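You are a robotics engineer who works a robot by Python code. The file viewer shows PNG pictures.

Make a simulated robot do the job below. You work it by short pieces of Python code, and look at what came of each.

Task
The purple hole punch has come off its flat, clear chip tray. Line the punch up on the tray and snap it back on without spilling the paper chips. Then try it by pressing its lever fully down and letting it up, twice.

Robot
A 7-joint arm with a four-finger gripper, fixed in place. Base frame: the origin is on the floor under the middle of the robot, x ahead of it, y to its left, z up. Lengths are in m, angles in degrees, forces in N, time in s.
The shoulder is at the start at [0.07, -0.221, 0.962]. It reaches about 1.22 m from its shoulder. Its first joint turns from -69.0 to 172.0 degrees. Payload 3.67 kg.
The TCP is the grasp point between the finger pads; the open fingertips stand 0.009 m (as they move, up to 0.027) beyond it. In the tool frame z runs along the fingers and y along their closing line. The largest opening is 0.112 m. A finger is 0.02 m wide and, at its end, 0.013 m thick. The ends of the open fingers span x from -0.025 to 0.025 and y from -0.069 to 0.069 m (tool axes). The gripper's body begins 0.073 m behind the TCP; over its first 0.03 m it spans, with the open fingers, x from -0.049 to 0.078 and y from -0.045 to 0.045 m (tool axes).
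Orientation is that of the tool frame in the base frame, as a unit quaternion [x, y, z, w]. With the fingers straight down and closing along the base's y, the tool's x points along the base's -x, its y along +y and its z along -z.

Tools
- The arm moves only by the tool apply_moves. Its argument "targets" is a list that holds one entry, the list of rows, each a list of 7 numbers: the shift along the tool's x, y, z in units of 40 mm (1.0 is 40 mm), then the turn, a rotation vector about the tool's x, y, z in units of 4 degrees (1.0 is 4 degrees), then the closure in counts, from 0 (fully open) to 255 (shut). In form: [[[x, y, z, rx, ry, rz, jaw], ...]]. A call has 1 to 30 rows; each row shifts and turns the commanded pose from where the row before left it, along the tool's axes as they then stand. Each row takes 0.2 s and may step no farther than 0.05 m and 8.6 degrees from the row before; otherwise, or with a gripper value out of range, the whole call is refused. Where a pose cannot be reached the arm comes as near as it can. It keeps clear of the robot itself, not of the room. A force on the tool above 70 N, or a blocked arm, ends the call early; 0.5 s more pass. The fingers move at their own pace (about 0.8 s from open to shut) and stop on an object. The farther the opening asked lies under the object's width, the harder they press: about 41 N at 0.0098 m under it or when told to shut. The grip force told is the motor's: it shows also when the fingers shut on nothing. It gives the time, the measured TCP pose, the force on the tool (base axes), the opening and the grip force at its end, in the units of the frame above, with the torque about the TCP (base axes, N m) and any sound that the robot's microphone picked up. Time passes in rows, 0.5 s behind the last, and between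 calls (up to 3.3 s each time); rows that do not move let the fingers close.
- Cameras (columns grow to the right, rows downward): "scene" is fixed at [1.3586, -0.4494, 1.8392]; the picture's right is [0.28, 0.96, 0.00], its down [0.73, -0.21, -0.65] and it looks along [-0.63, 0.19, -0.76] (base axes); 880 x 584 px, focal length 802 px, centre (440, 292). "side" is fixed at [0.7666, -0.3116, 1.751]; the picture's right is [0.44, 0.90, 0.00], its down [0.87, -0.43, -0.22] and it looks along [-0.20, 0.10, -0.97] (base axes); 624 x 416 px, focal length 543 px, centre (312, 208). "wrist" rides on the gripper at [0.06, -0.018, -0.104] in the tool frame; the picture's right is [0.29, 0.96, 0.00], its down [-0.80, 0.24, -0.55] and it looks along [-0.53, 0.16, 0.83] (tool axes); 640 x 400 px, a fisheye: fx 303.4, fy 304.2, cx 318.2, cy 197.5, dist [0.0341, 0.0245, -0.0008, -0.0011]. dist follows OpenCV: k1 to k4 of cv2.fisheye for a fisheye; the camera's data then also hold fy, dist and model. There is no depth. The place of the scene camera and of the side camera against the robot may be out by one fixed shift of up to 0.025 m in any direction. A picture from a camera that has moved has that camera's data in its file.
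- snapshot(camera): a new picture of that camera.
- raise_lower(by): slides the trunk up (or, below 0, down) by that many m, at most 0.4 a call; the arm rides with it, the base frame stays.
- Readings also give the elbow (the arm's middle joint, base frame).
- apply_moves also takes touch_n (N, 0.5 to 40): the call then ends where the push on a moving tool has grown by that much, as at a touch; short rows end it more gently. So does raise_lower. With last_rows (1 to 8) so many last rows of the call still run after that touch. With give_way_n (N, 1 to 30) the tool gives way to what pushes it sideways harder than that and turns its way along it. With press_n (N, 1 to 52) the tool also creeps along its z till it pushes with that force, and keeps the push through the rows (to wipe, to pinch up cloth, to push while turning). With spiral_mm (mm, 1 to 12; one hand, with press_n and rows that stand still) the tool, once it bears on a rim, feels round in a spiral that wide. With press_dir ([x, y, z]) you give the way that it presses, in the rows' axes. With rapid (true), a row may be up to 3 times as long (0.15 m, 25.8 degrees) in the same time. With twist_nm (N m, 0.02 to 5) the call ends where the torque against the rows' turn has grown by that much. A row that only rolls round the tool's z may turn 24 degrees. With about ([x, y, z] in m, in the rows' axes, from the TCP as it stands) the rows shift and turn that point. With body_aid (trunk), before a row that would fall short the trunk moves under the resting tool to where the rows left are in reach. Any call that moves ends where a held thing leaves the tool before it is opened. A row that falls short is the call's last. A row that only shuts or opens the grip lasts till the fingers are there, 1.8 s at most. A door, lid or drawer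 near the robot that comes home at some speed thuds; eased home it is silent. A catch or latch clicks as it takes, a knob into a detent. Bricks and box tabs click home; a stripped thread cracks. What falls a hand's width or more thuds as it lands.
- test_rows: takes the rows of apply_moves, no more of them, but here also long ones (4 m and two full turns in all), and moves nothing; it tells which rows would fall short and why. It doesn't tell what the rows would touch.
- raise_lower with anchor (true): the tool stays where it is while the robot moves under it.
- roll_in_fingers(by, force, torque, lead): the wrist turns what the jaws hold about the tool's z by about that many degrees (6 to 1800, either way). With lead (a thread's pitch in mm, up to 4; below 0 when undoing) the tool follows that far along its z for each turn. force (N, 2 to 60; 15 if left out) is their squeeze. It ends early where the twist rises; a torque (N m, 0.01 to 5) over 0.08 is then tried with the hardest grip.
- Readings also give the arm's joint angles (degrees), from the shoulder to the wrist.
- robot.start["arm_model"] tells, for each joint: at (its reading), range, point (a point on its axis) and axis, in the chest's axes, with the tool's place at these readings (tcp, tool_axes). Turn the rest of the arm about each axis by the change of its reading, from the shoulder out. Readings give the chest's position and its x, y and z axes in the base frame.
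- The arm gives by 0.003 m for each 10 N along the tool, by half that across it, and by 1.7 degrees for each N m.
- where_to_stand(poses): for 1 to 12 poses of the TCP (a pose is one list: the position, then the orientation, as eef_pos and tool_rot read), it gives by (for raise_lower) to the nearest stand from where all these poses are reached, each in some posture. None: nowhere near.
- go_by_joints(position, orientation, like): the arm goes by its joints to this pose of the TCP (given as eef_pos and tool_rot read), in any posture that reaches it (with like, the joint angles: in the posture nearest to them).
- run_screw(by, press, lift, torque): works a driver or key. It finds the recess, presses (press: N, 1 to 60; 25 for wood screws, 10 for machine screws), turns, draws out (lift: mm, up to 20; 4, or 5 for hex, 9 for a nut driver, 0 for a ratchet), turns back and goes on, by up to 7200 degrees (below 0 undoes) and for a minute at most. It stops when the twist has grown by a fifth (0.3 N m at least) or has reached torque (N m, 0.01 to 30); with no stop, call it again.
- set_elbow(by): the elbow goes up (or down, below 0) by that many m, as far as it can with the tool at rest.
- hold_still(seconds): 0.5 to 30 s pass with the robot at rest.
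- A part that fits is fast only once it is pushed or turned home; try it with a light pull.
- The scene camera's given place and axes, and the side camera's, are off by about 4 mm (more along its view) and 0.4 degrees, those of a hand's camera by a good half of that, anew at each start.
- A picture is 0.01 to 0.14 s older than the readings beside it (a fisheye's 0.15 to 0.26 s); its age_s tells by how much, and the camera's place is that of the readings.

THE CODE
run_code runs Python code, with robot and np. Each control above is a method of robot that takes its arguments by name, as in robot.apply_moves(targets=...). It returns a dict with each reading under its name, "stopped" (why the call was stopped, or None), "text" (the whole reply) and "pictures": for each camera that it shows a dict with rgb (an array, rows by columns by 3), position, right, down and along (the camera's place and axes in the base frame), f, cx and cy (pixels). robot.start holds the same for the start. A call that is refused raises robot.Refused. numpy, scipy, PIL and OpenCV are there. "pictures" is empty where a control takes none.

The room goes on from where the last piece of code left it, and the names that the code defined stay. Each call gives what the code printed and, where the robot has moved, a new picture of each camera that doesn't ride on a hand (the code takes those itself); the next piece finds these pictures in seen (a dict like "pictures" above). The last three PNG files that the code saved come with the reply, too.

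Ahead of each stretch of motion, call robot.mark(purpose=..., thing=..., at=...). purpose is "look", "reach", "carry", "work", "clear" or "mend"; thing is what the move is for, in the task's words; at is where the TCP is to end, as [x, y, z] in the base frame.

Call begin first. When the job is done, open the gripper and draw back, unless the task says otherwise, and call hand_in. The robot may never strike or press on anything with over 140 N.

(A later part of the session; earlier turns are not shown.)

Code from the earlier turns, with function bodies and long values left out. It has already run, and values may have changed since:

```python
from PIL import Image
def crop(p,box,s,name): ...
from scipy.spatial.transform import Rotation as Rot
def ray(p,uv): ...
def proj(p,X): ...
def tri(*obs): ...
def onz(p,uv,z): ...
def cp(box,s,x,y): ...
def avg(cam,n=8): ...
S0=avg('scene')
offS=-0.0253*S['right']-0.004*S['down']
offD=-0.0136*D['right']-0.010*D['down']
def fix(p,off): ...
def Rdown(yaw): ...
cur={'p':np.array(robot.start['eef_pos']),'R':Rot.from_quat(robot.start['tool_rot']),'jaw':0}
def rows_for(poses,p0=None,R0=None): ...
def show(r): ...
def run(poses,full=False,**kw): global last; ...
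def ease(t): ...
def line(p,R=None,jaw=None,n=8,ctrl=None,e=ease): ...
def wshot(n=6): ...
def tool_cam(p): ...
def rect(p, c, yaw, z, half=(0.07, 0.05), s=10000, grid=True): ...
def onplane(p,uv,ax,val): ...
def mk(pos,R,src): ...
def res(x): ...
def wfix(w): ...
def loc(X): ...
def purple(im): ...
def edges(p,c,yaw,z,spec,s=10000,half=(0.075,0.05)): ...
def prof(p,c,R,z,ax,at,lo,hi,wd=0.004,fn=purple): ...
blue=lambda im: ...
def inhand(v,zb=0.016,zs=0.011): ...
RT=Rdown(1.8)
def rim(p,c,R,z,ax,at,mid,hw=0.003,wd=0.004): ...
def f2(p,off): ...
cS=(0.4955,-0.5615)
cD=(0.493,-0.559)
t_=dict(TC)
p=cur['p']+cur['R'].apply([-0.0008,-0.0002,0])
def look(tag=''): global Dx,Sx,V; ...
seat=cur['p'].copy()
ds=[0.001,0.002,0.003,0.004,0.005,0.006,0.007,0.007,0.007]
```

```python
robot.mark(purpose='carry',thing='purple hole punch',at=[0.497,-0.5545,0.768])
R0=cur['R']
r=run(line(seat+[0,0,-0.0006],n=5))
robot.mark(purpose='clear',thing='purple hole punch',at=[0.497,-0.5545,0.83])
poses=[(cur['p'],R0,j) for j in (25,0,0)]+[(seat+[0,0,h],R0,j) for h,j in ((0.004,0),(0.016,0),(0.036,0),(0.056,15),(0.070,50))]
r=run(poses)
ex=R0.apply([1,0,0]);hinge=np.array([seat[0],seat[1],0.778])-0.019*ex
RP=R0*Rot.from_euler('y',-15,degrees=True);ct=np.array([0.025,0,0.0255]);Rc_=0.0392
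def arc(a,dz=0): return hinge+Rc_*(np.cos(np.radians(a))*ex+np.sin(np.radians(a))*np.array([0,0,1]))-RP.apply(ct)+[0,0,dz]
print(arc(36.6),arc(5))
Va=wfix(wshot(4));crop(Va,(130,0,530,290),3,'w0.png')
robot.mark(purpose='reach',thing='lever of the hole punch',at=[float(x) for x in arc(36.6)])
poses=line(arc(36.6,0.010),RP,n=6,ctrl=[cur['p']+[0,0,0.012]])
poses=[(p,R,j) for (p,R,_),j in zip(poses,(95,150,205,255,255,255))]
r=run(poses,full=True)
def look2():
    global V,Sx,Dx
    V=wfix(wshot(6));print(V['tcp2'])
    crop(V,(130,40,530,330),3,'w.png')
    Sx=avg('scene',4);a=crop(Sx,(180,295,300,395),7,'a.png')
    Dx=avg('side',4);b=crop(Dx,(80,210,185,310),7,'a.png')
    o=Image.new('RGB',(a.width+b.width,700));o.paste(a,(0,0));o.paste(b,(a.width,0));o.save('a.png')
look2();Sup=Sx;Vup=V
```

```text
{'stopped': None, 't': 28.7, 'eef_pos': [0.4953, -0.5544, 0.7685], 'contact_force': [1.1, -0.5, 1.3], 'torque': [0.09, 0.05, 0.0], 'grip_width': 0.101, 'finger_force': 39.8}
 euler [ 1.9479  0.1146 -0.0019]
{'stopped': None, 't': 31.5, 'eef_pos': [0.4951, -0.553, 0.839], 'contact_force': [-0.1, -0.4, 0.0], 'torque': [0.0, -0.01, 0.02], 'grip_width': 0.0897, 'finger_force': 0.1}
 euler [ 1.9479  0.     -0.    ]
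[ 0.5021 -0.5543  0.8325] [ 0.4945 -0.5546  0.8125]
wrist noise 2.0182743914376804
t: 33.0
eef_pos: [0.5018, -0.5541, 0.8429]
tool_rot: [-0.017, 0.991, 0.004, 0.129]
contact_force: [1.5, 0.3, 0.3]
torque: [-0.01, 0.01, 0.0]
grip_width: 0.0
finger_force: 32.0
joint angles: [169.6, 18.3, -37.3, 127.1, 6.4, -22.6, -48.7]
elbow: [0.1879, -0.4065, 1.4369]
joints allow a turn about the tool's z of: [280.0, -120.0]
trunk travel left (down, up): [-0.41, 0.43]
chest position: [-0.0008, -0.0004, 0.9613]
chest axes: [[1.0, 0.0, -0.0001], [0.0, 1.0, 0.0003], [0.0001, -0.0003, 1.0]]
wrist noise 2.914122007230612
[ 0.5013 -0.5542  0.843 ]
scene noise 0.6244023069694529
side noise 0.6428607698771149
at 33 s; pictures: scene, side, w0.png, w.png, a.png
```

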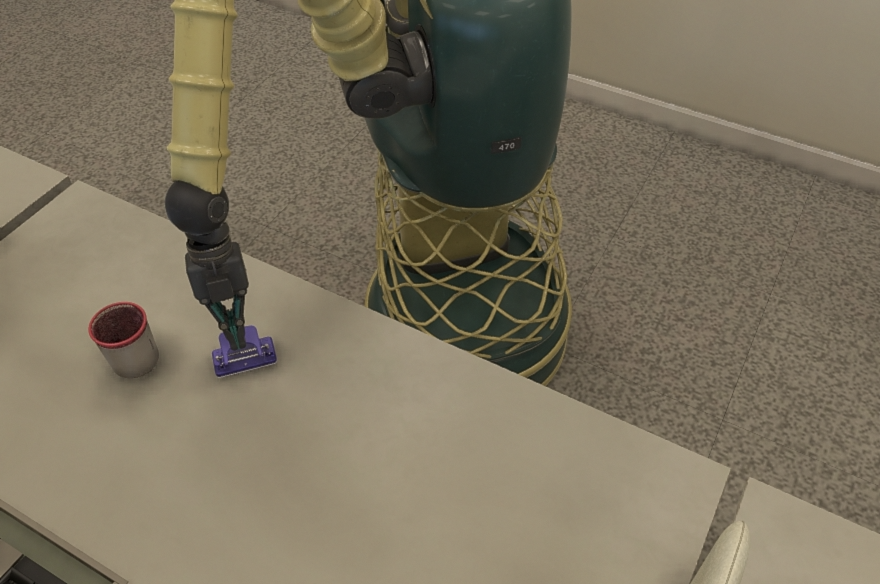

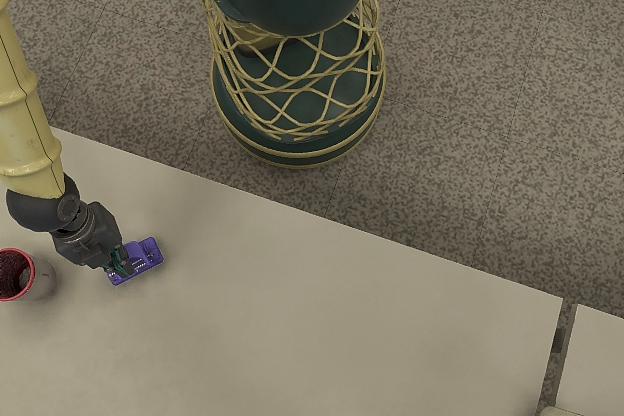

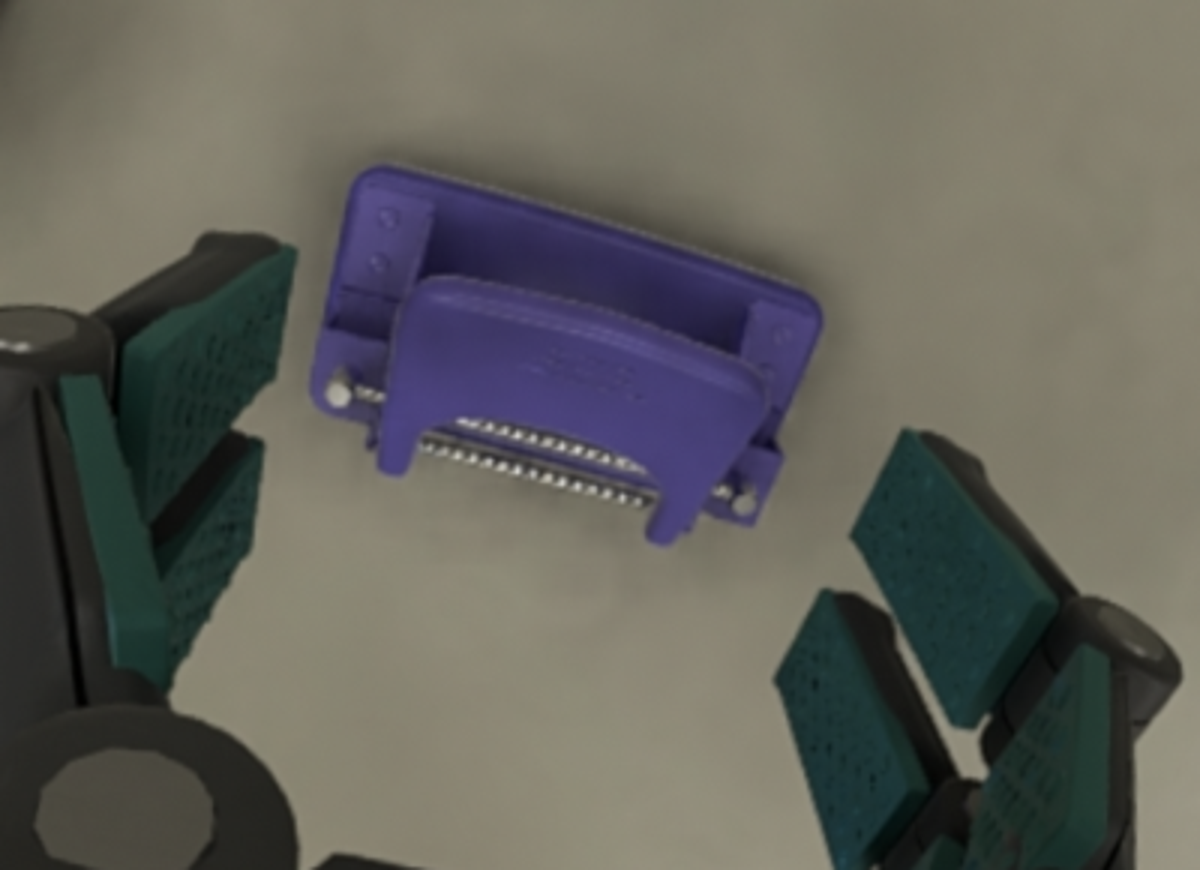

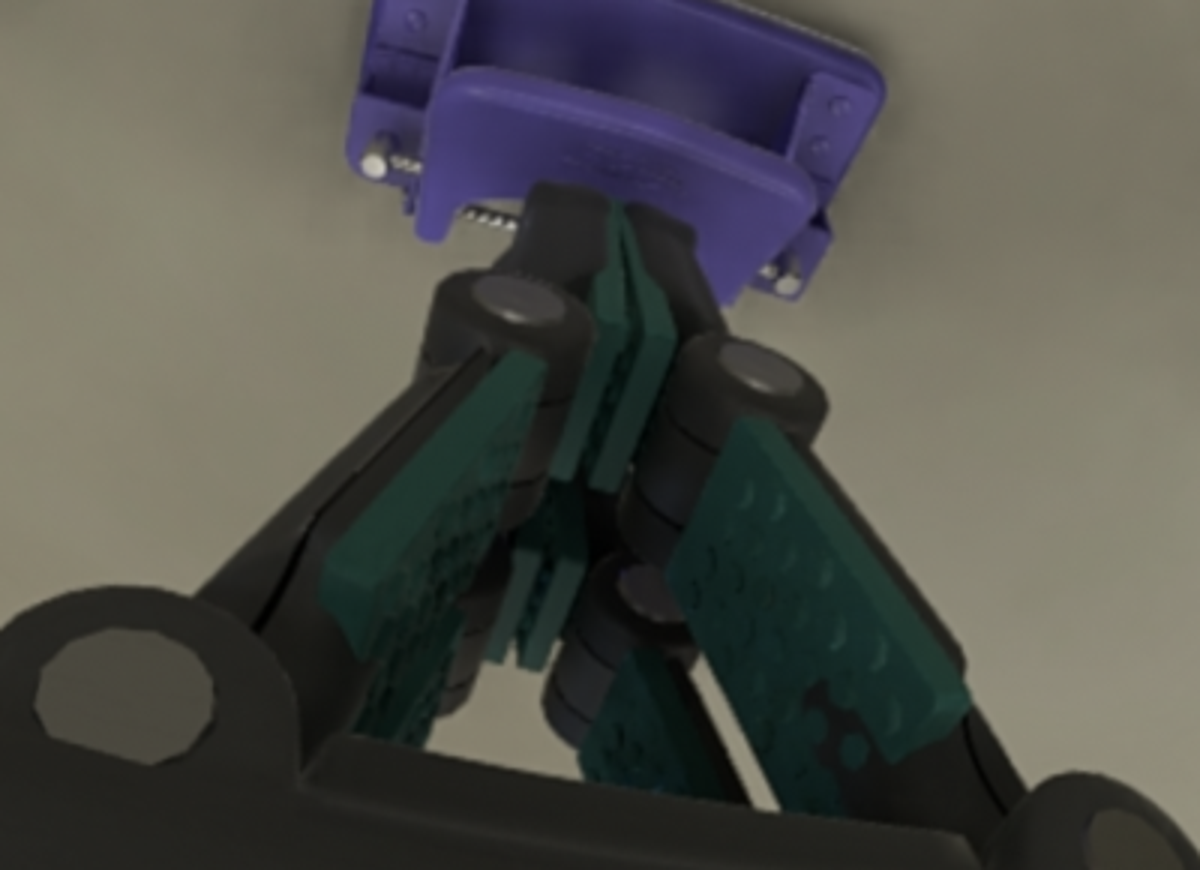

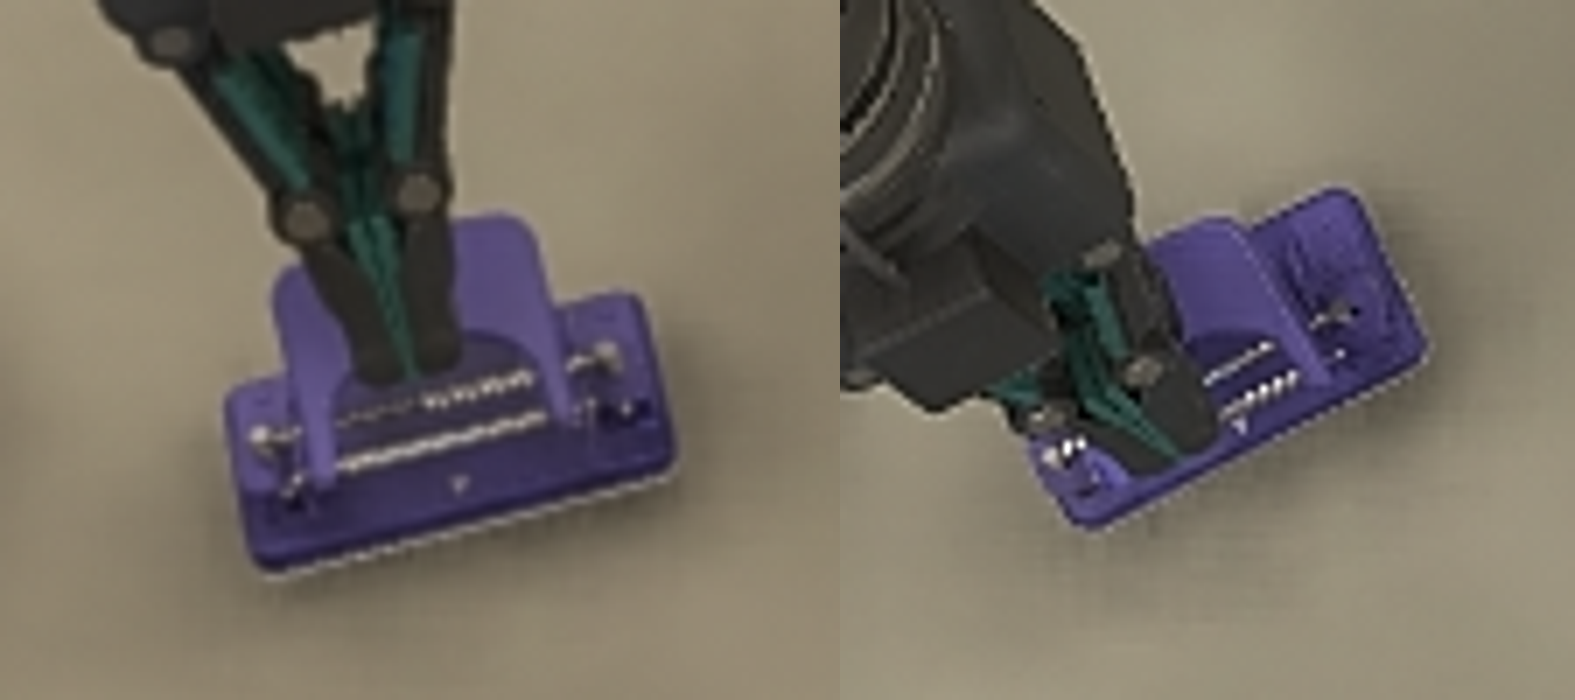

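```python
robot.mark(purpose='work',thing='lever of the hole punch',at=[float(x) for x in arc(3)])
def tip(r):
    q=np.array(r['eef_pos'])+Rot.from_quat(r['tool_rot']).apply(ct)-hinge
    return q@ex,q[2],np.degrees(np.arctan2(q[2],q@ex))
poses=[(arc(36.6,d),RP,255) for d in (0.007,0.003,0.0)]+[(arc(a),RP,255) for a in (32,27,22,17,12,12,12)]
r=run(poses,touch_n=30,full=True);print(tip(r))
look2()
```

```text
t: 35.1
eef_pos: [0.4951, -0.5558, 0.8187]
tool_rot: [-0.017, 0.992, 0.003, 0.128]
contact_force: [1.4, -0.8, 6.4]
mean force: [0.61, -0.51, 6.17]
torque: [0.01, 0.11, 0.02]
grip_width: 0.0
finger_force: 33.6
joint angles: [168.5, 20.2, -37.5, 128.3, 5.8, -19.5, -49.2]
elbow: [0.1933, -0.4209, 1.4242]
joints allow a turn about the tool's z of: [280.0, -130.0]
trunk travel left (down, up): [-0.41, 0.43]
chest position: [-0.001, -0.0003, 0.9613]
chest axes: [[1.0, 0.0001, 0.0001], [-0.0001, 1.0, 0.0002], [-0.0001, -0.0002, 1.0]]
(np.float64(0.038648479540862514), np.float64(0.009688804351953406), np.float64(14.073469710201653))
wrist noise 3.8791268340531793
[ 0.4943 -0.5555  0.819 ]
scene noise 0.6245854191325321
side noise 0.6427431571139843
at 35 s; pictures: scene, side, w.png, a.png
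```

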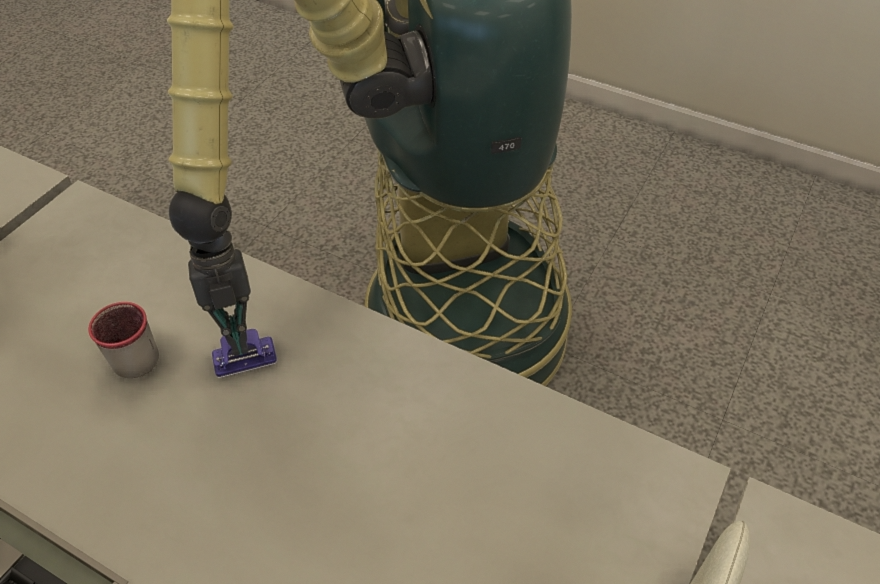

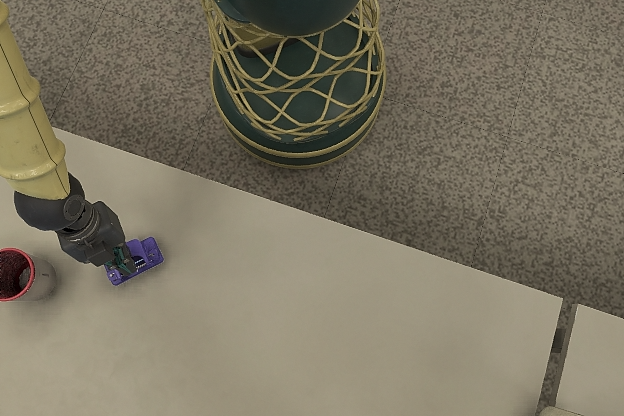

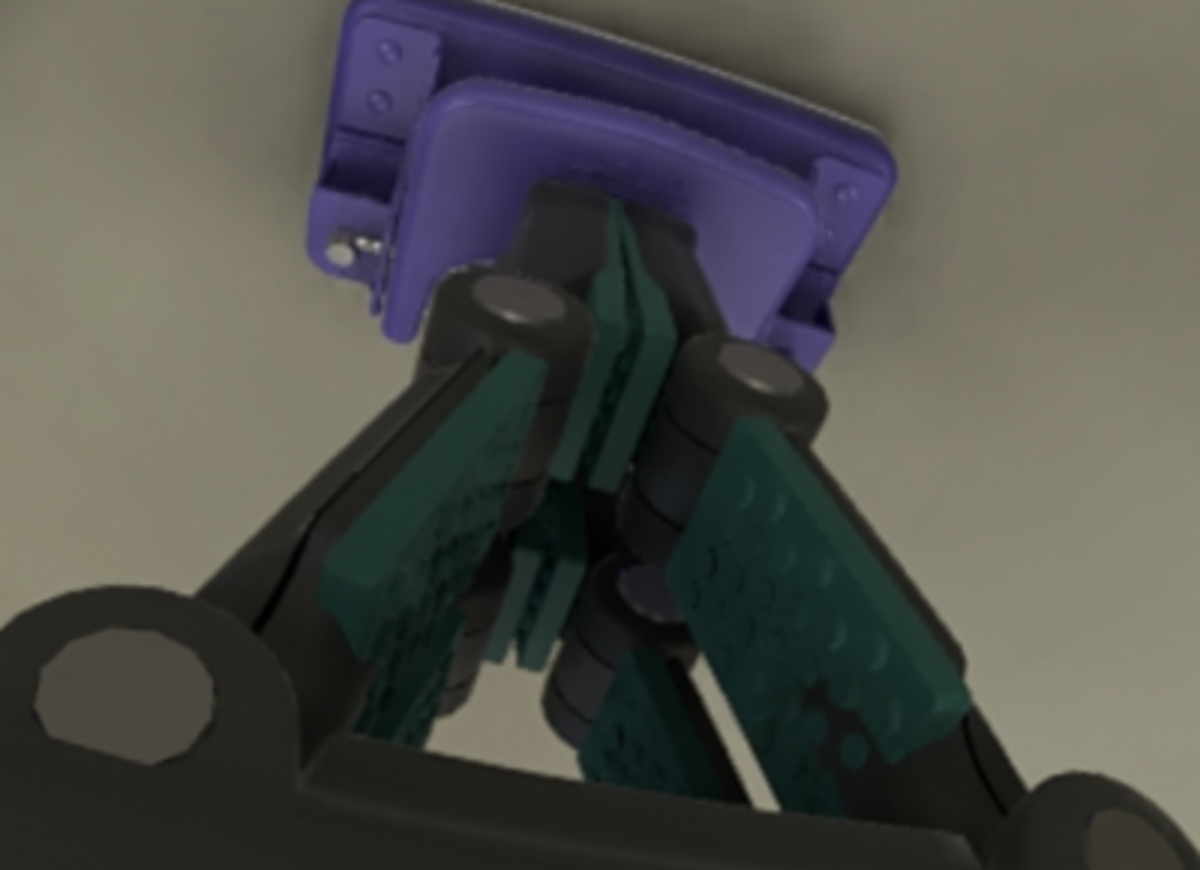

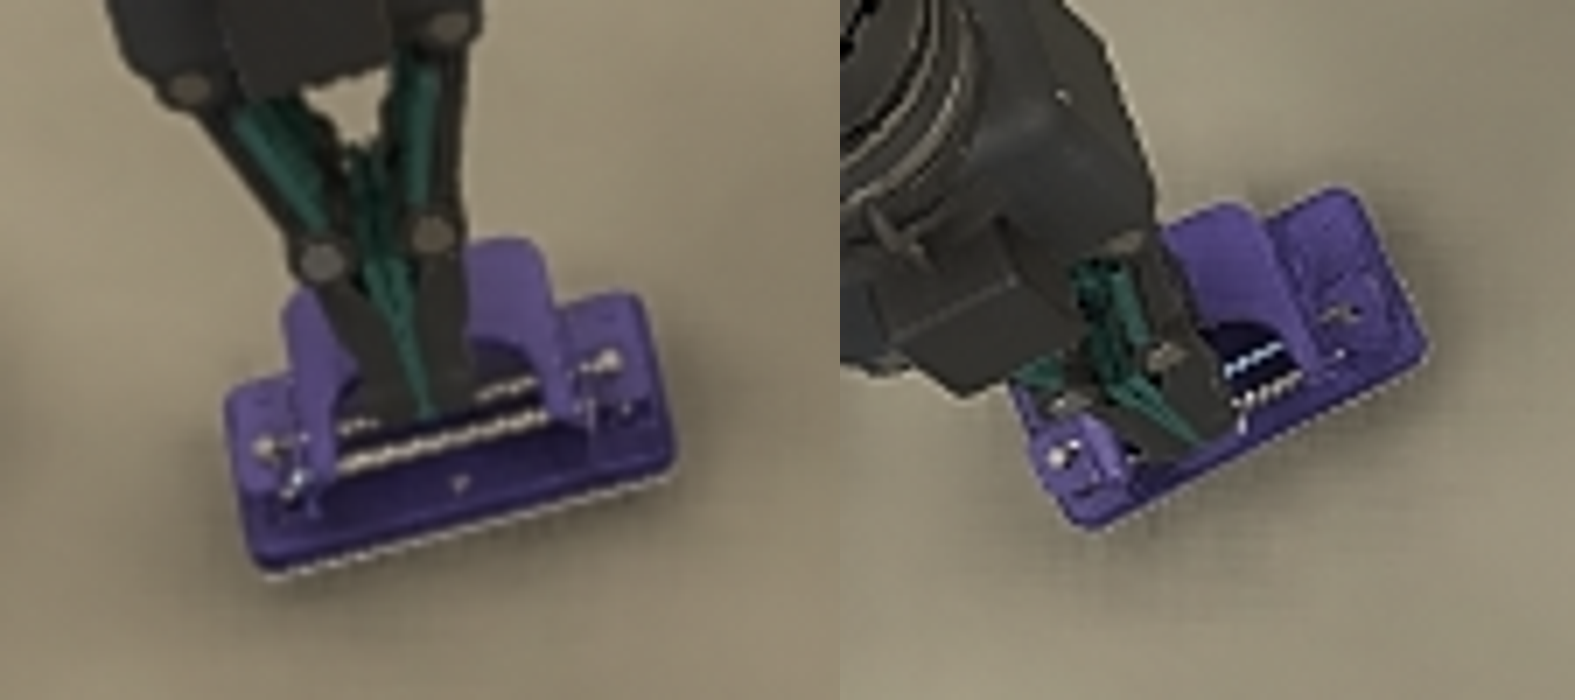

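```python
base_=arc(12)
def down(d): return base_+ex*min(d,0.004)*0.2+[0,0,-d]
d=0
while d<0.026:
    r=run([(down(d+e),RP,255) for e in (0.0025,0.005,0.007,0.007,0.007)]);d+=0.007
    print(d,tip(r),r.get('mean force'),r.get('heard'))
    if r['stopped'] or r['contact_force'][2]>13: break
look2()
```

```text
{'stopped': None, 't': 36.2, 'eef_pos': [0.4941, -0.5559, 0.8141], 'contact_force': [-1.3, 0.3, 8.8], 'torque': [-0.06, 0.22, -0.02], 'grip_width': 0.0, 'finger_force': 33.3}
 euler [  2.0271 -14.6963   0.4925]
0.007 (np.float64(0.03965212284016995), np.float64(0.0050893713758105585), np.float64(7.313956134550604)) [-1.21, -1.11, 9.27] thud
{'stopped': None, 't': 37.3, 'eef_pos': [0.4942, -0.5557, 0.8136], 'contact_force': [1.1, -1.1, 28.5], 'torque': [-0.08, 0.45, 0.0], 'grip_width': 0.0, 'finger_force': 33.3}
 euler [  2.1131 -14.4727   0.2683]
0.014 (np.float64(0.039670378941274106), np.float64(0.004661511760895132), np.float64(6.701870939545211)) [1.51, -2.25, 28.3] None
wrist noise 4.841133043242878
[ 0.4937 -0.5542  0.8154]
scene noise 0.62422593699066
side noise 0.6432687782907633
at 37 s; pictures: scene, side, w.png, a.png
```

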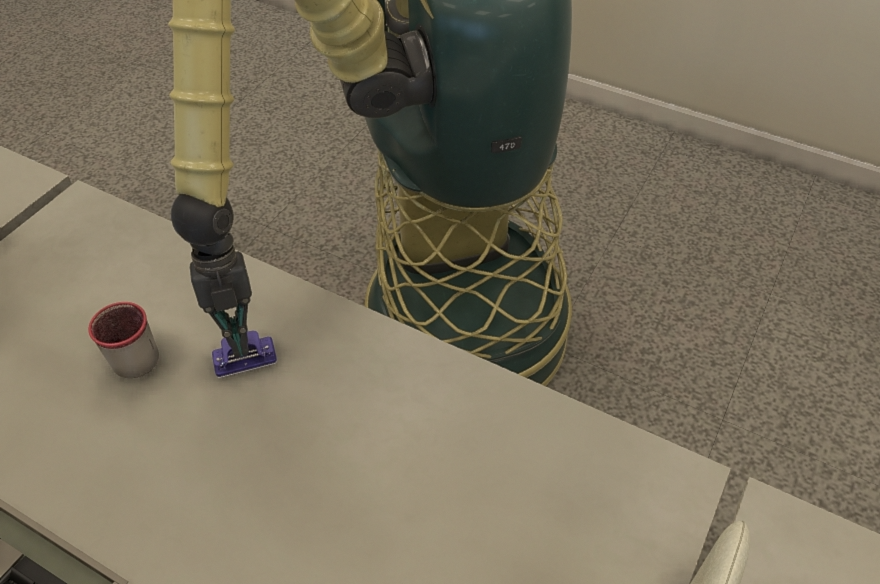

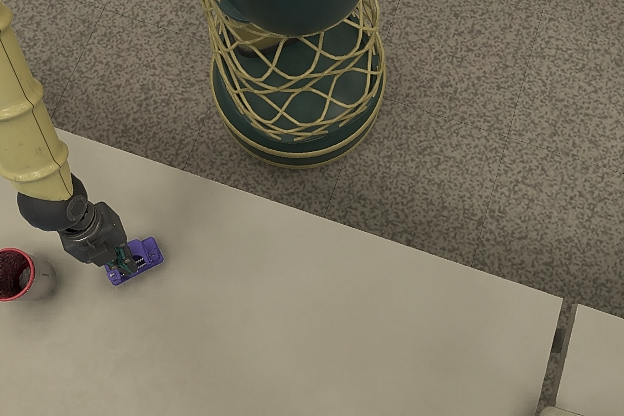

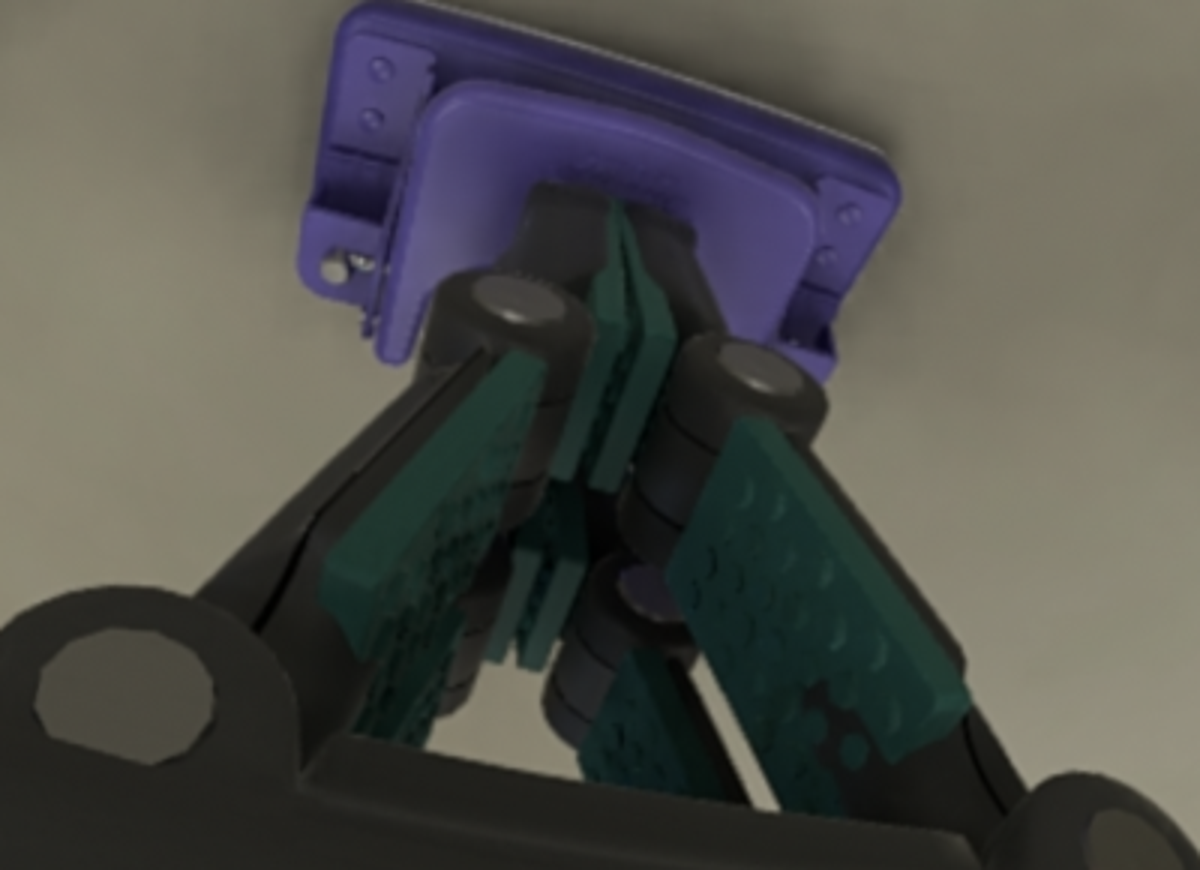

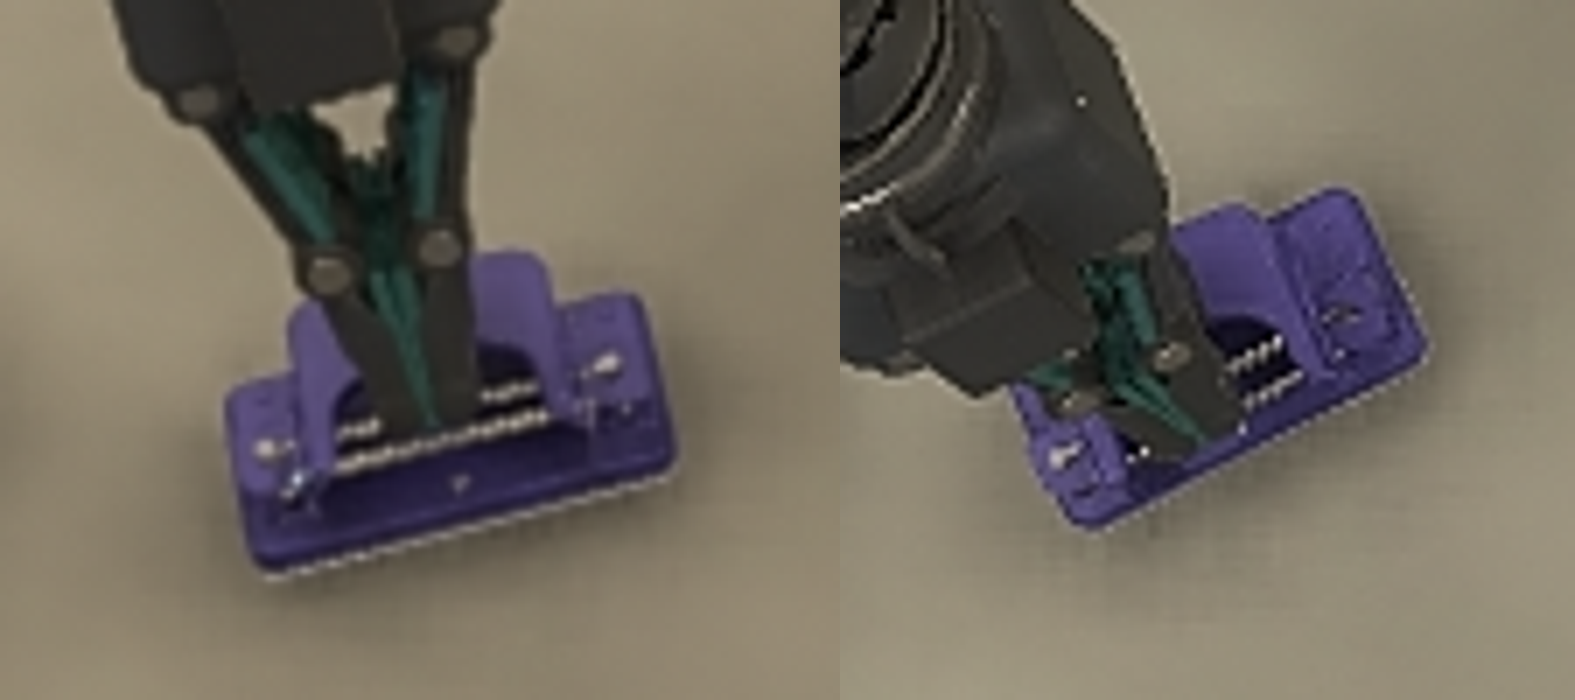

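```python
robot.mark(purpose='work',thing='lever of the hole punch',at=[float(x) for x in arc(36.6,0.005)])
def up_path(d0): return [(down(e),RP,255) for e in (d0*0.7,d0*0.35,0)]+[(arc(a),RP,255) for a in (18,24,30,36.6)]+[(arc(36.6,e),RP,255) for e in (0.0035,0.005)]
r=run(up_path(0.014));print(tip(r),r.get('heard'))
look2()
a=crop(Sup,(200,310,290,390),8,'a.png');b=crop(Sx,(200,310,290,390),8,'a.png')
o=Image.new('RGB',(a.width*2,a.height));o.paste(a,(0,0));o.paste(b,(a.width,0));o.save('a.png')
```

```text
{'stopped': None, 't': 40.2, 'eef_pos': [0.5034, -0.5534, 0.8374], 'contact_force': [0.4, 0.1, 0.0], 'torque': [0.01, 0.0, 0.01], 'grip_width': 0.0, 'finger_force': 31.4}
 euler [  1.944  -14.9351   0.7174]
(np.float64(0.030143064884684455), np.float64(0.02831384314082619), np.float64(43.20769689581695)) None
wrist noise 3.9156565977202447
[ 0.5026 -0.5546  0.8369]
scene noise 0.6247051621804536
side noise 0.6436817965346374
at 40 s; pictures: scene, side, w.png, a.png
```

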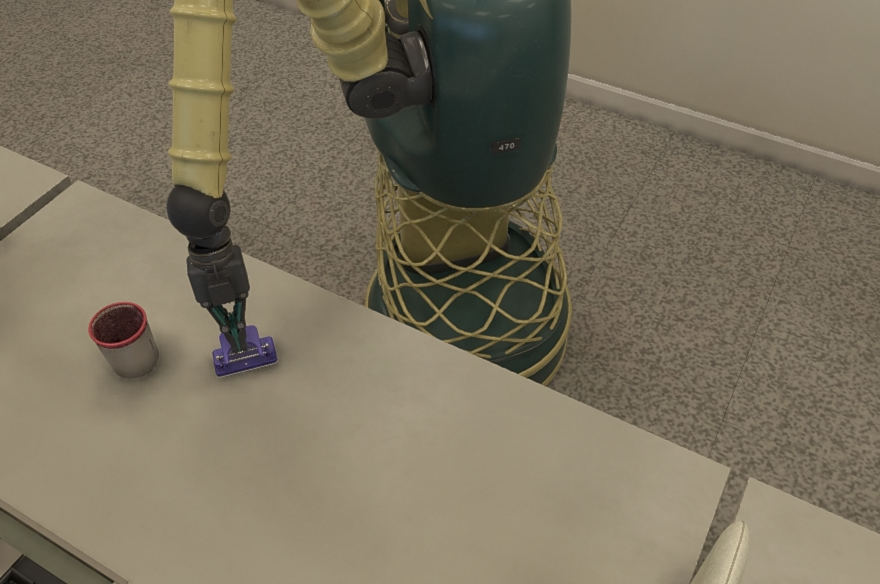

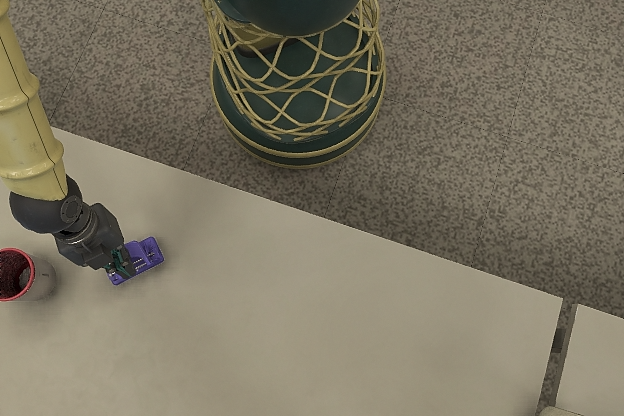

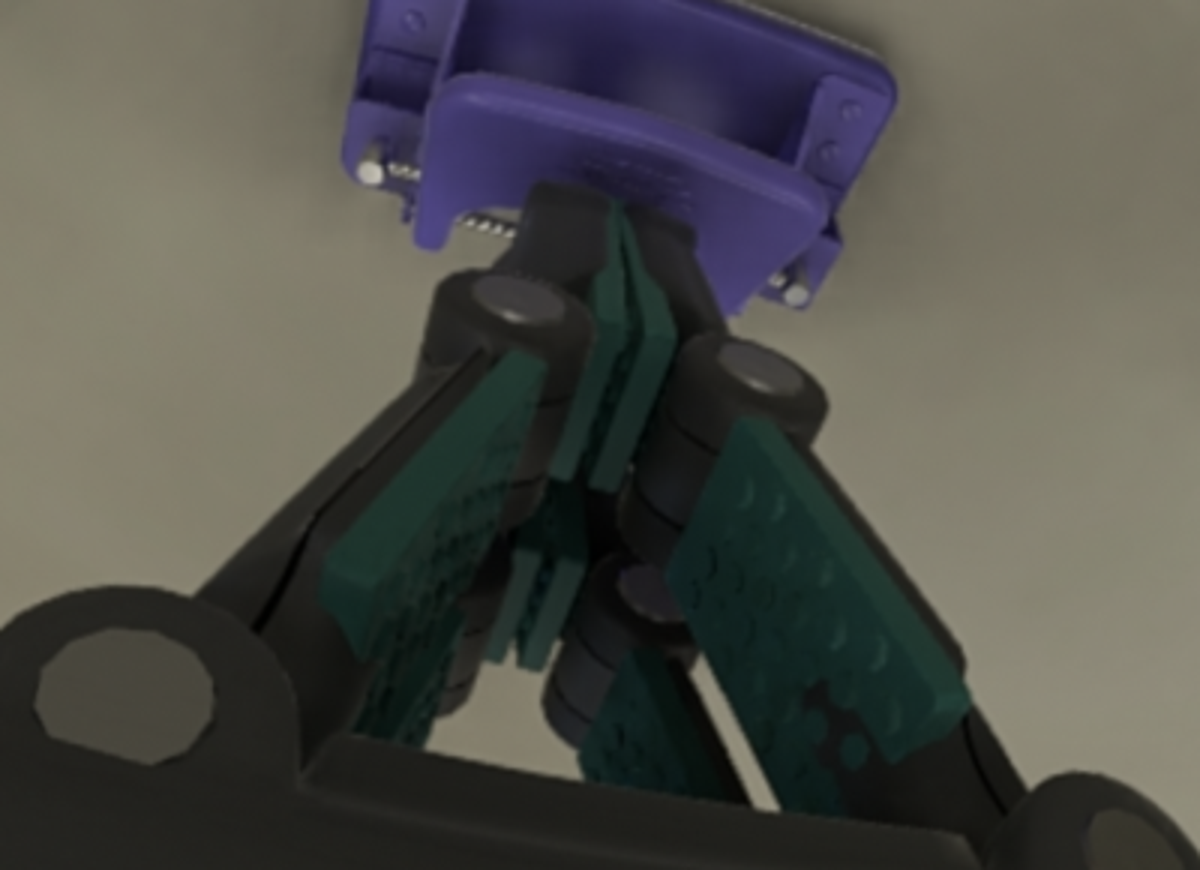

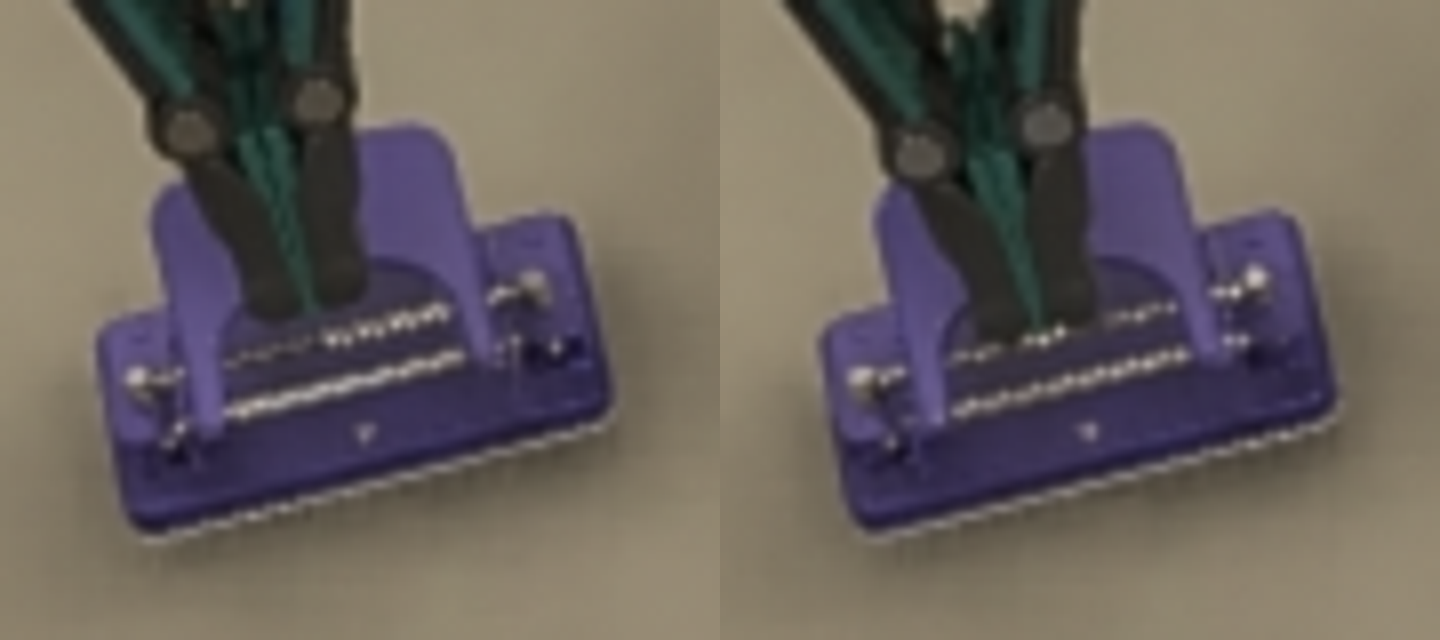

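```python
robot.mark(purpose='work',thing='lever of the hole punch',at=[0.494,-0.555,0.814])
poses=[(arc(36.6,e),RP,255) for e in (0.003,0.0)]+[(arc(a),RP,255) for a in (31,25,18.5,12)]+[(down(e),RP,255) for e in (0.003,0.0055,0.0075,0.009,0.0105,0.0105,0.0105)]
r=run(poses);print(tip(r),r.get('mean force'),r.get('heard'))
look2()
```

```text
{'stopped': None, 't': 42.9, 'eef_pos': [0.4939, -0.5548, 0.814], 'contact_force': [1.2, -2.3, 18.9], 'torque': [-0.04, 0.29, 0.02], 'grip_width': 0.0, 'finger_force': 33.6}
 euler [  2.1453 -14.8091   0.5099]
(np.float64(0.03975499774065103), np.float64(0.004954423580441292), np.float64(7.1037989654848985)) [1.36, -2.15, 18.2] thud
wrist noise 3.905091089194659
[ 0.4941 -0.554   0.8155]
scene noise 0.6247065645556799
side noise 0.6424547343218157
at 43 s; pictures: scene, side, w.png, a.png
```

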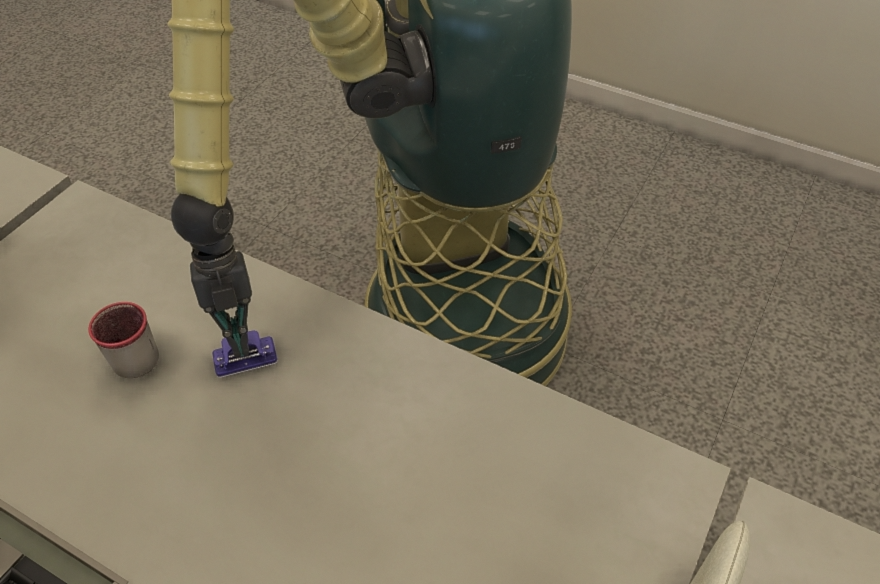

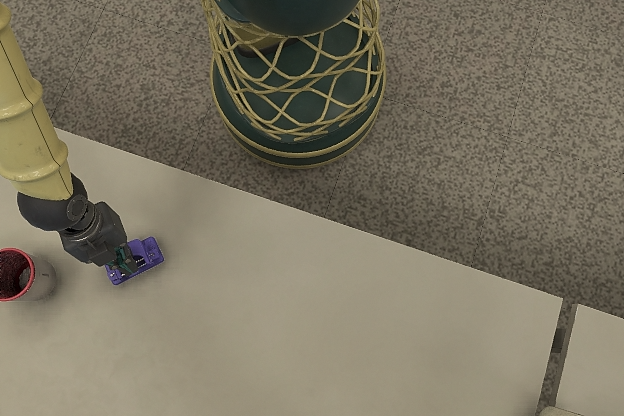

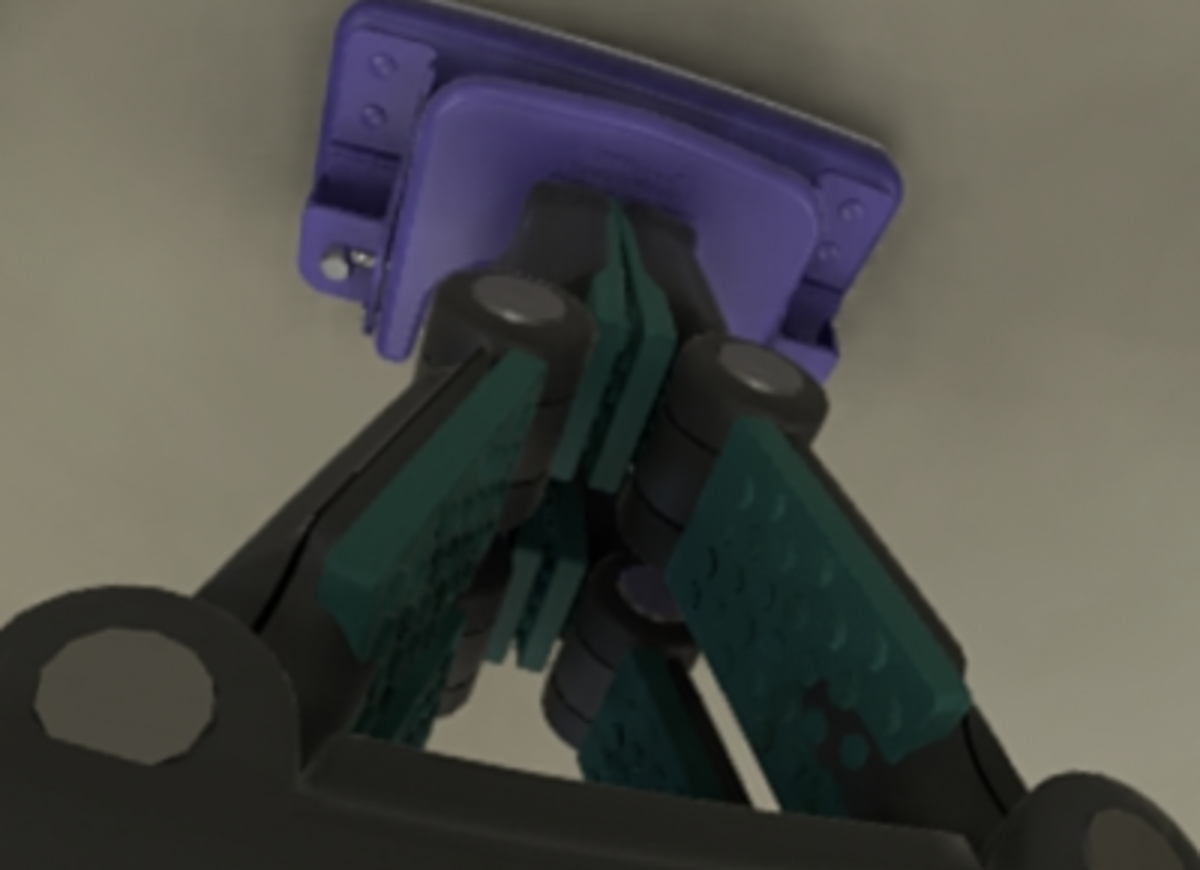

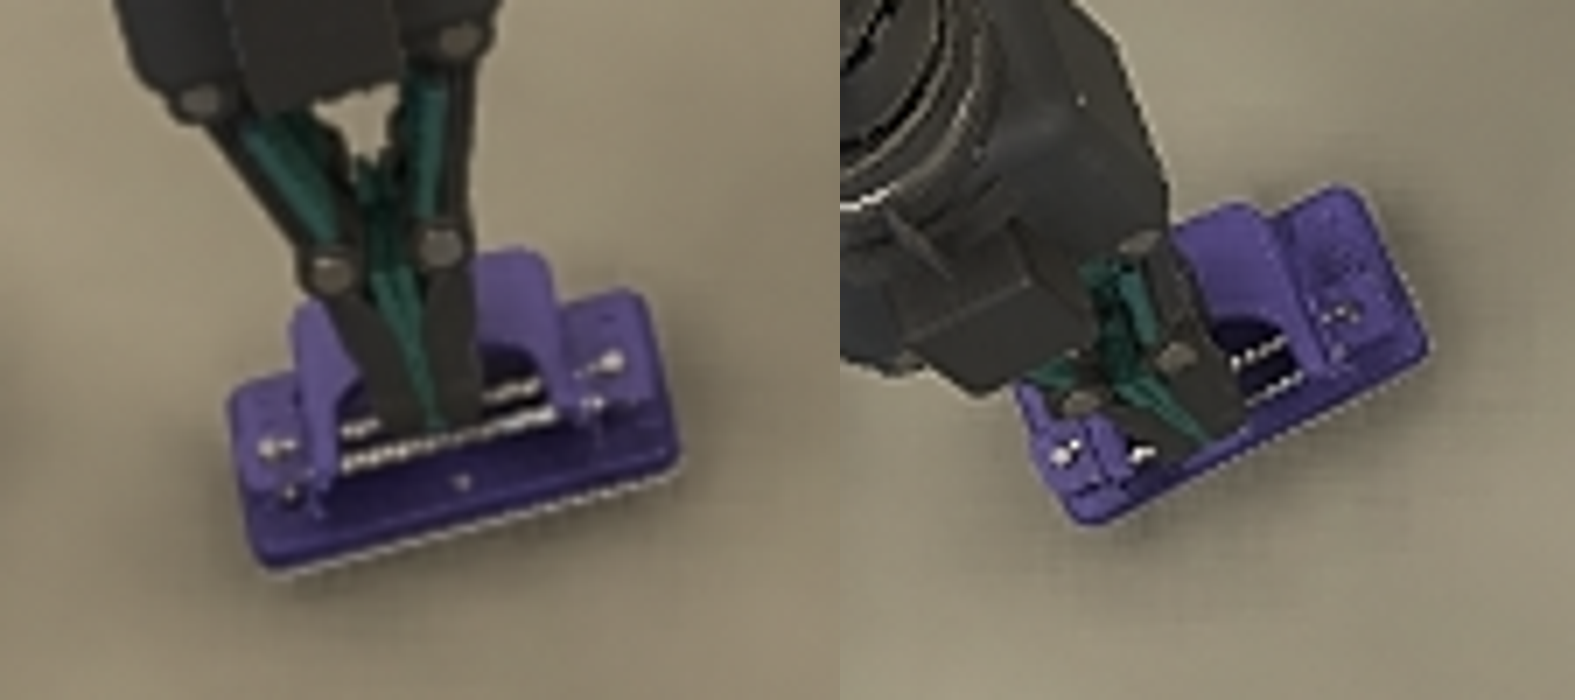

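```python
robot.mark(purpose='work',thing='lever of the hole punch',at=[float(x) for x in arc(36.6,0.005)])
r=run(up_path(0.0105));print(r.get('heard'))
end=[0.51,-0.545,0.95]
robot.mark(purpose='clear',thing='purple hole punch',at=end)
poses=line(end,R0,n=7)
poses=[(p,R,j) for (p,R,_),j in zip(poses,(255,205,145,85,25,0,0))]
r=run(poses,full=True)
V=wfix(wshot(6));crop(V,(170,0,490,200),5,'w.png')
Sx=avg('scene',4);a=crop(S0,(70,280,310,410),5,'a.png');b=crop(Sx,(70,280,310,410),5,'a.png')
o=Image.new('RGB',(a.width,a.height*2));o.paste(a,(0,0));o.paste(b,(0,a.height));o.save('a.png')
```

```text
{'stopped': None, 't': 45.0, 'eef_pos': [0.4993, -0.5536, 0.836], 'contact_force': [-0.6, 0.5, -0.5], 'torque': [0.0, -0.01, 0.01], 'grip_width': 0.0, 'finger_force': 31.5}
 euler [  2.0606 -14.8205   0.7306]
None
t: 46.8
eef_pos: [0.5104, -0.5453, 0.9517]
tool_rot: [-0.015, 1.0, 0.002, 0.002]
contact_force: [-1.2, 0.4, 0.7]
torque: [0.01, 0.02, 0.01]
grip_width: 0.1122
finger_force: 0.2
joint angles: [164.3, 2.1, -40.3, 117.1, 11.5, -49.9, -48.9]
elbow: [0.2368, -0.268, 1.4518]
joints allow a turn about the tool's z of: [100.0, -130.0]
trunk travel left (down, up): [-0.41, 0.43]
chest position: [-0.0003, -0.0007, 0.9633]
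chest axes: [[1.0, 0.0, -0.0001], [0.0, 1.0, 0.0006], [0.0001, -0.0006, 1.0]]
wrist noise 4.30705770709873
scene noise 0.6245164285255583
at 47 s; pictures: scene, side, w.png, a.png
```

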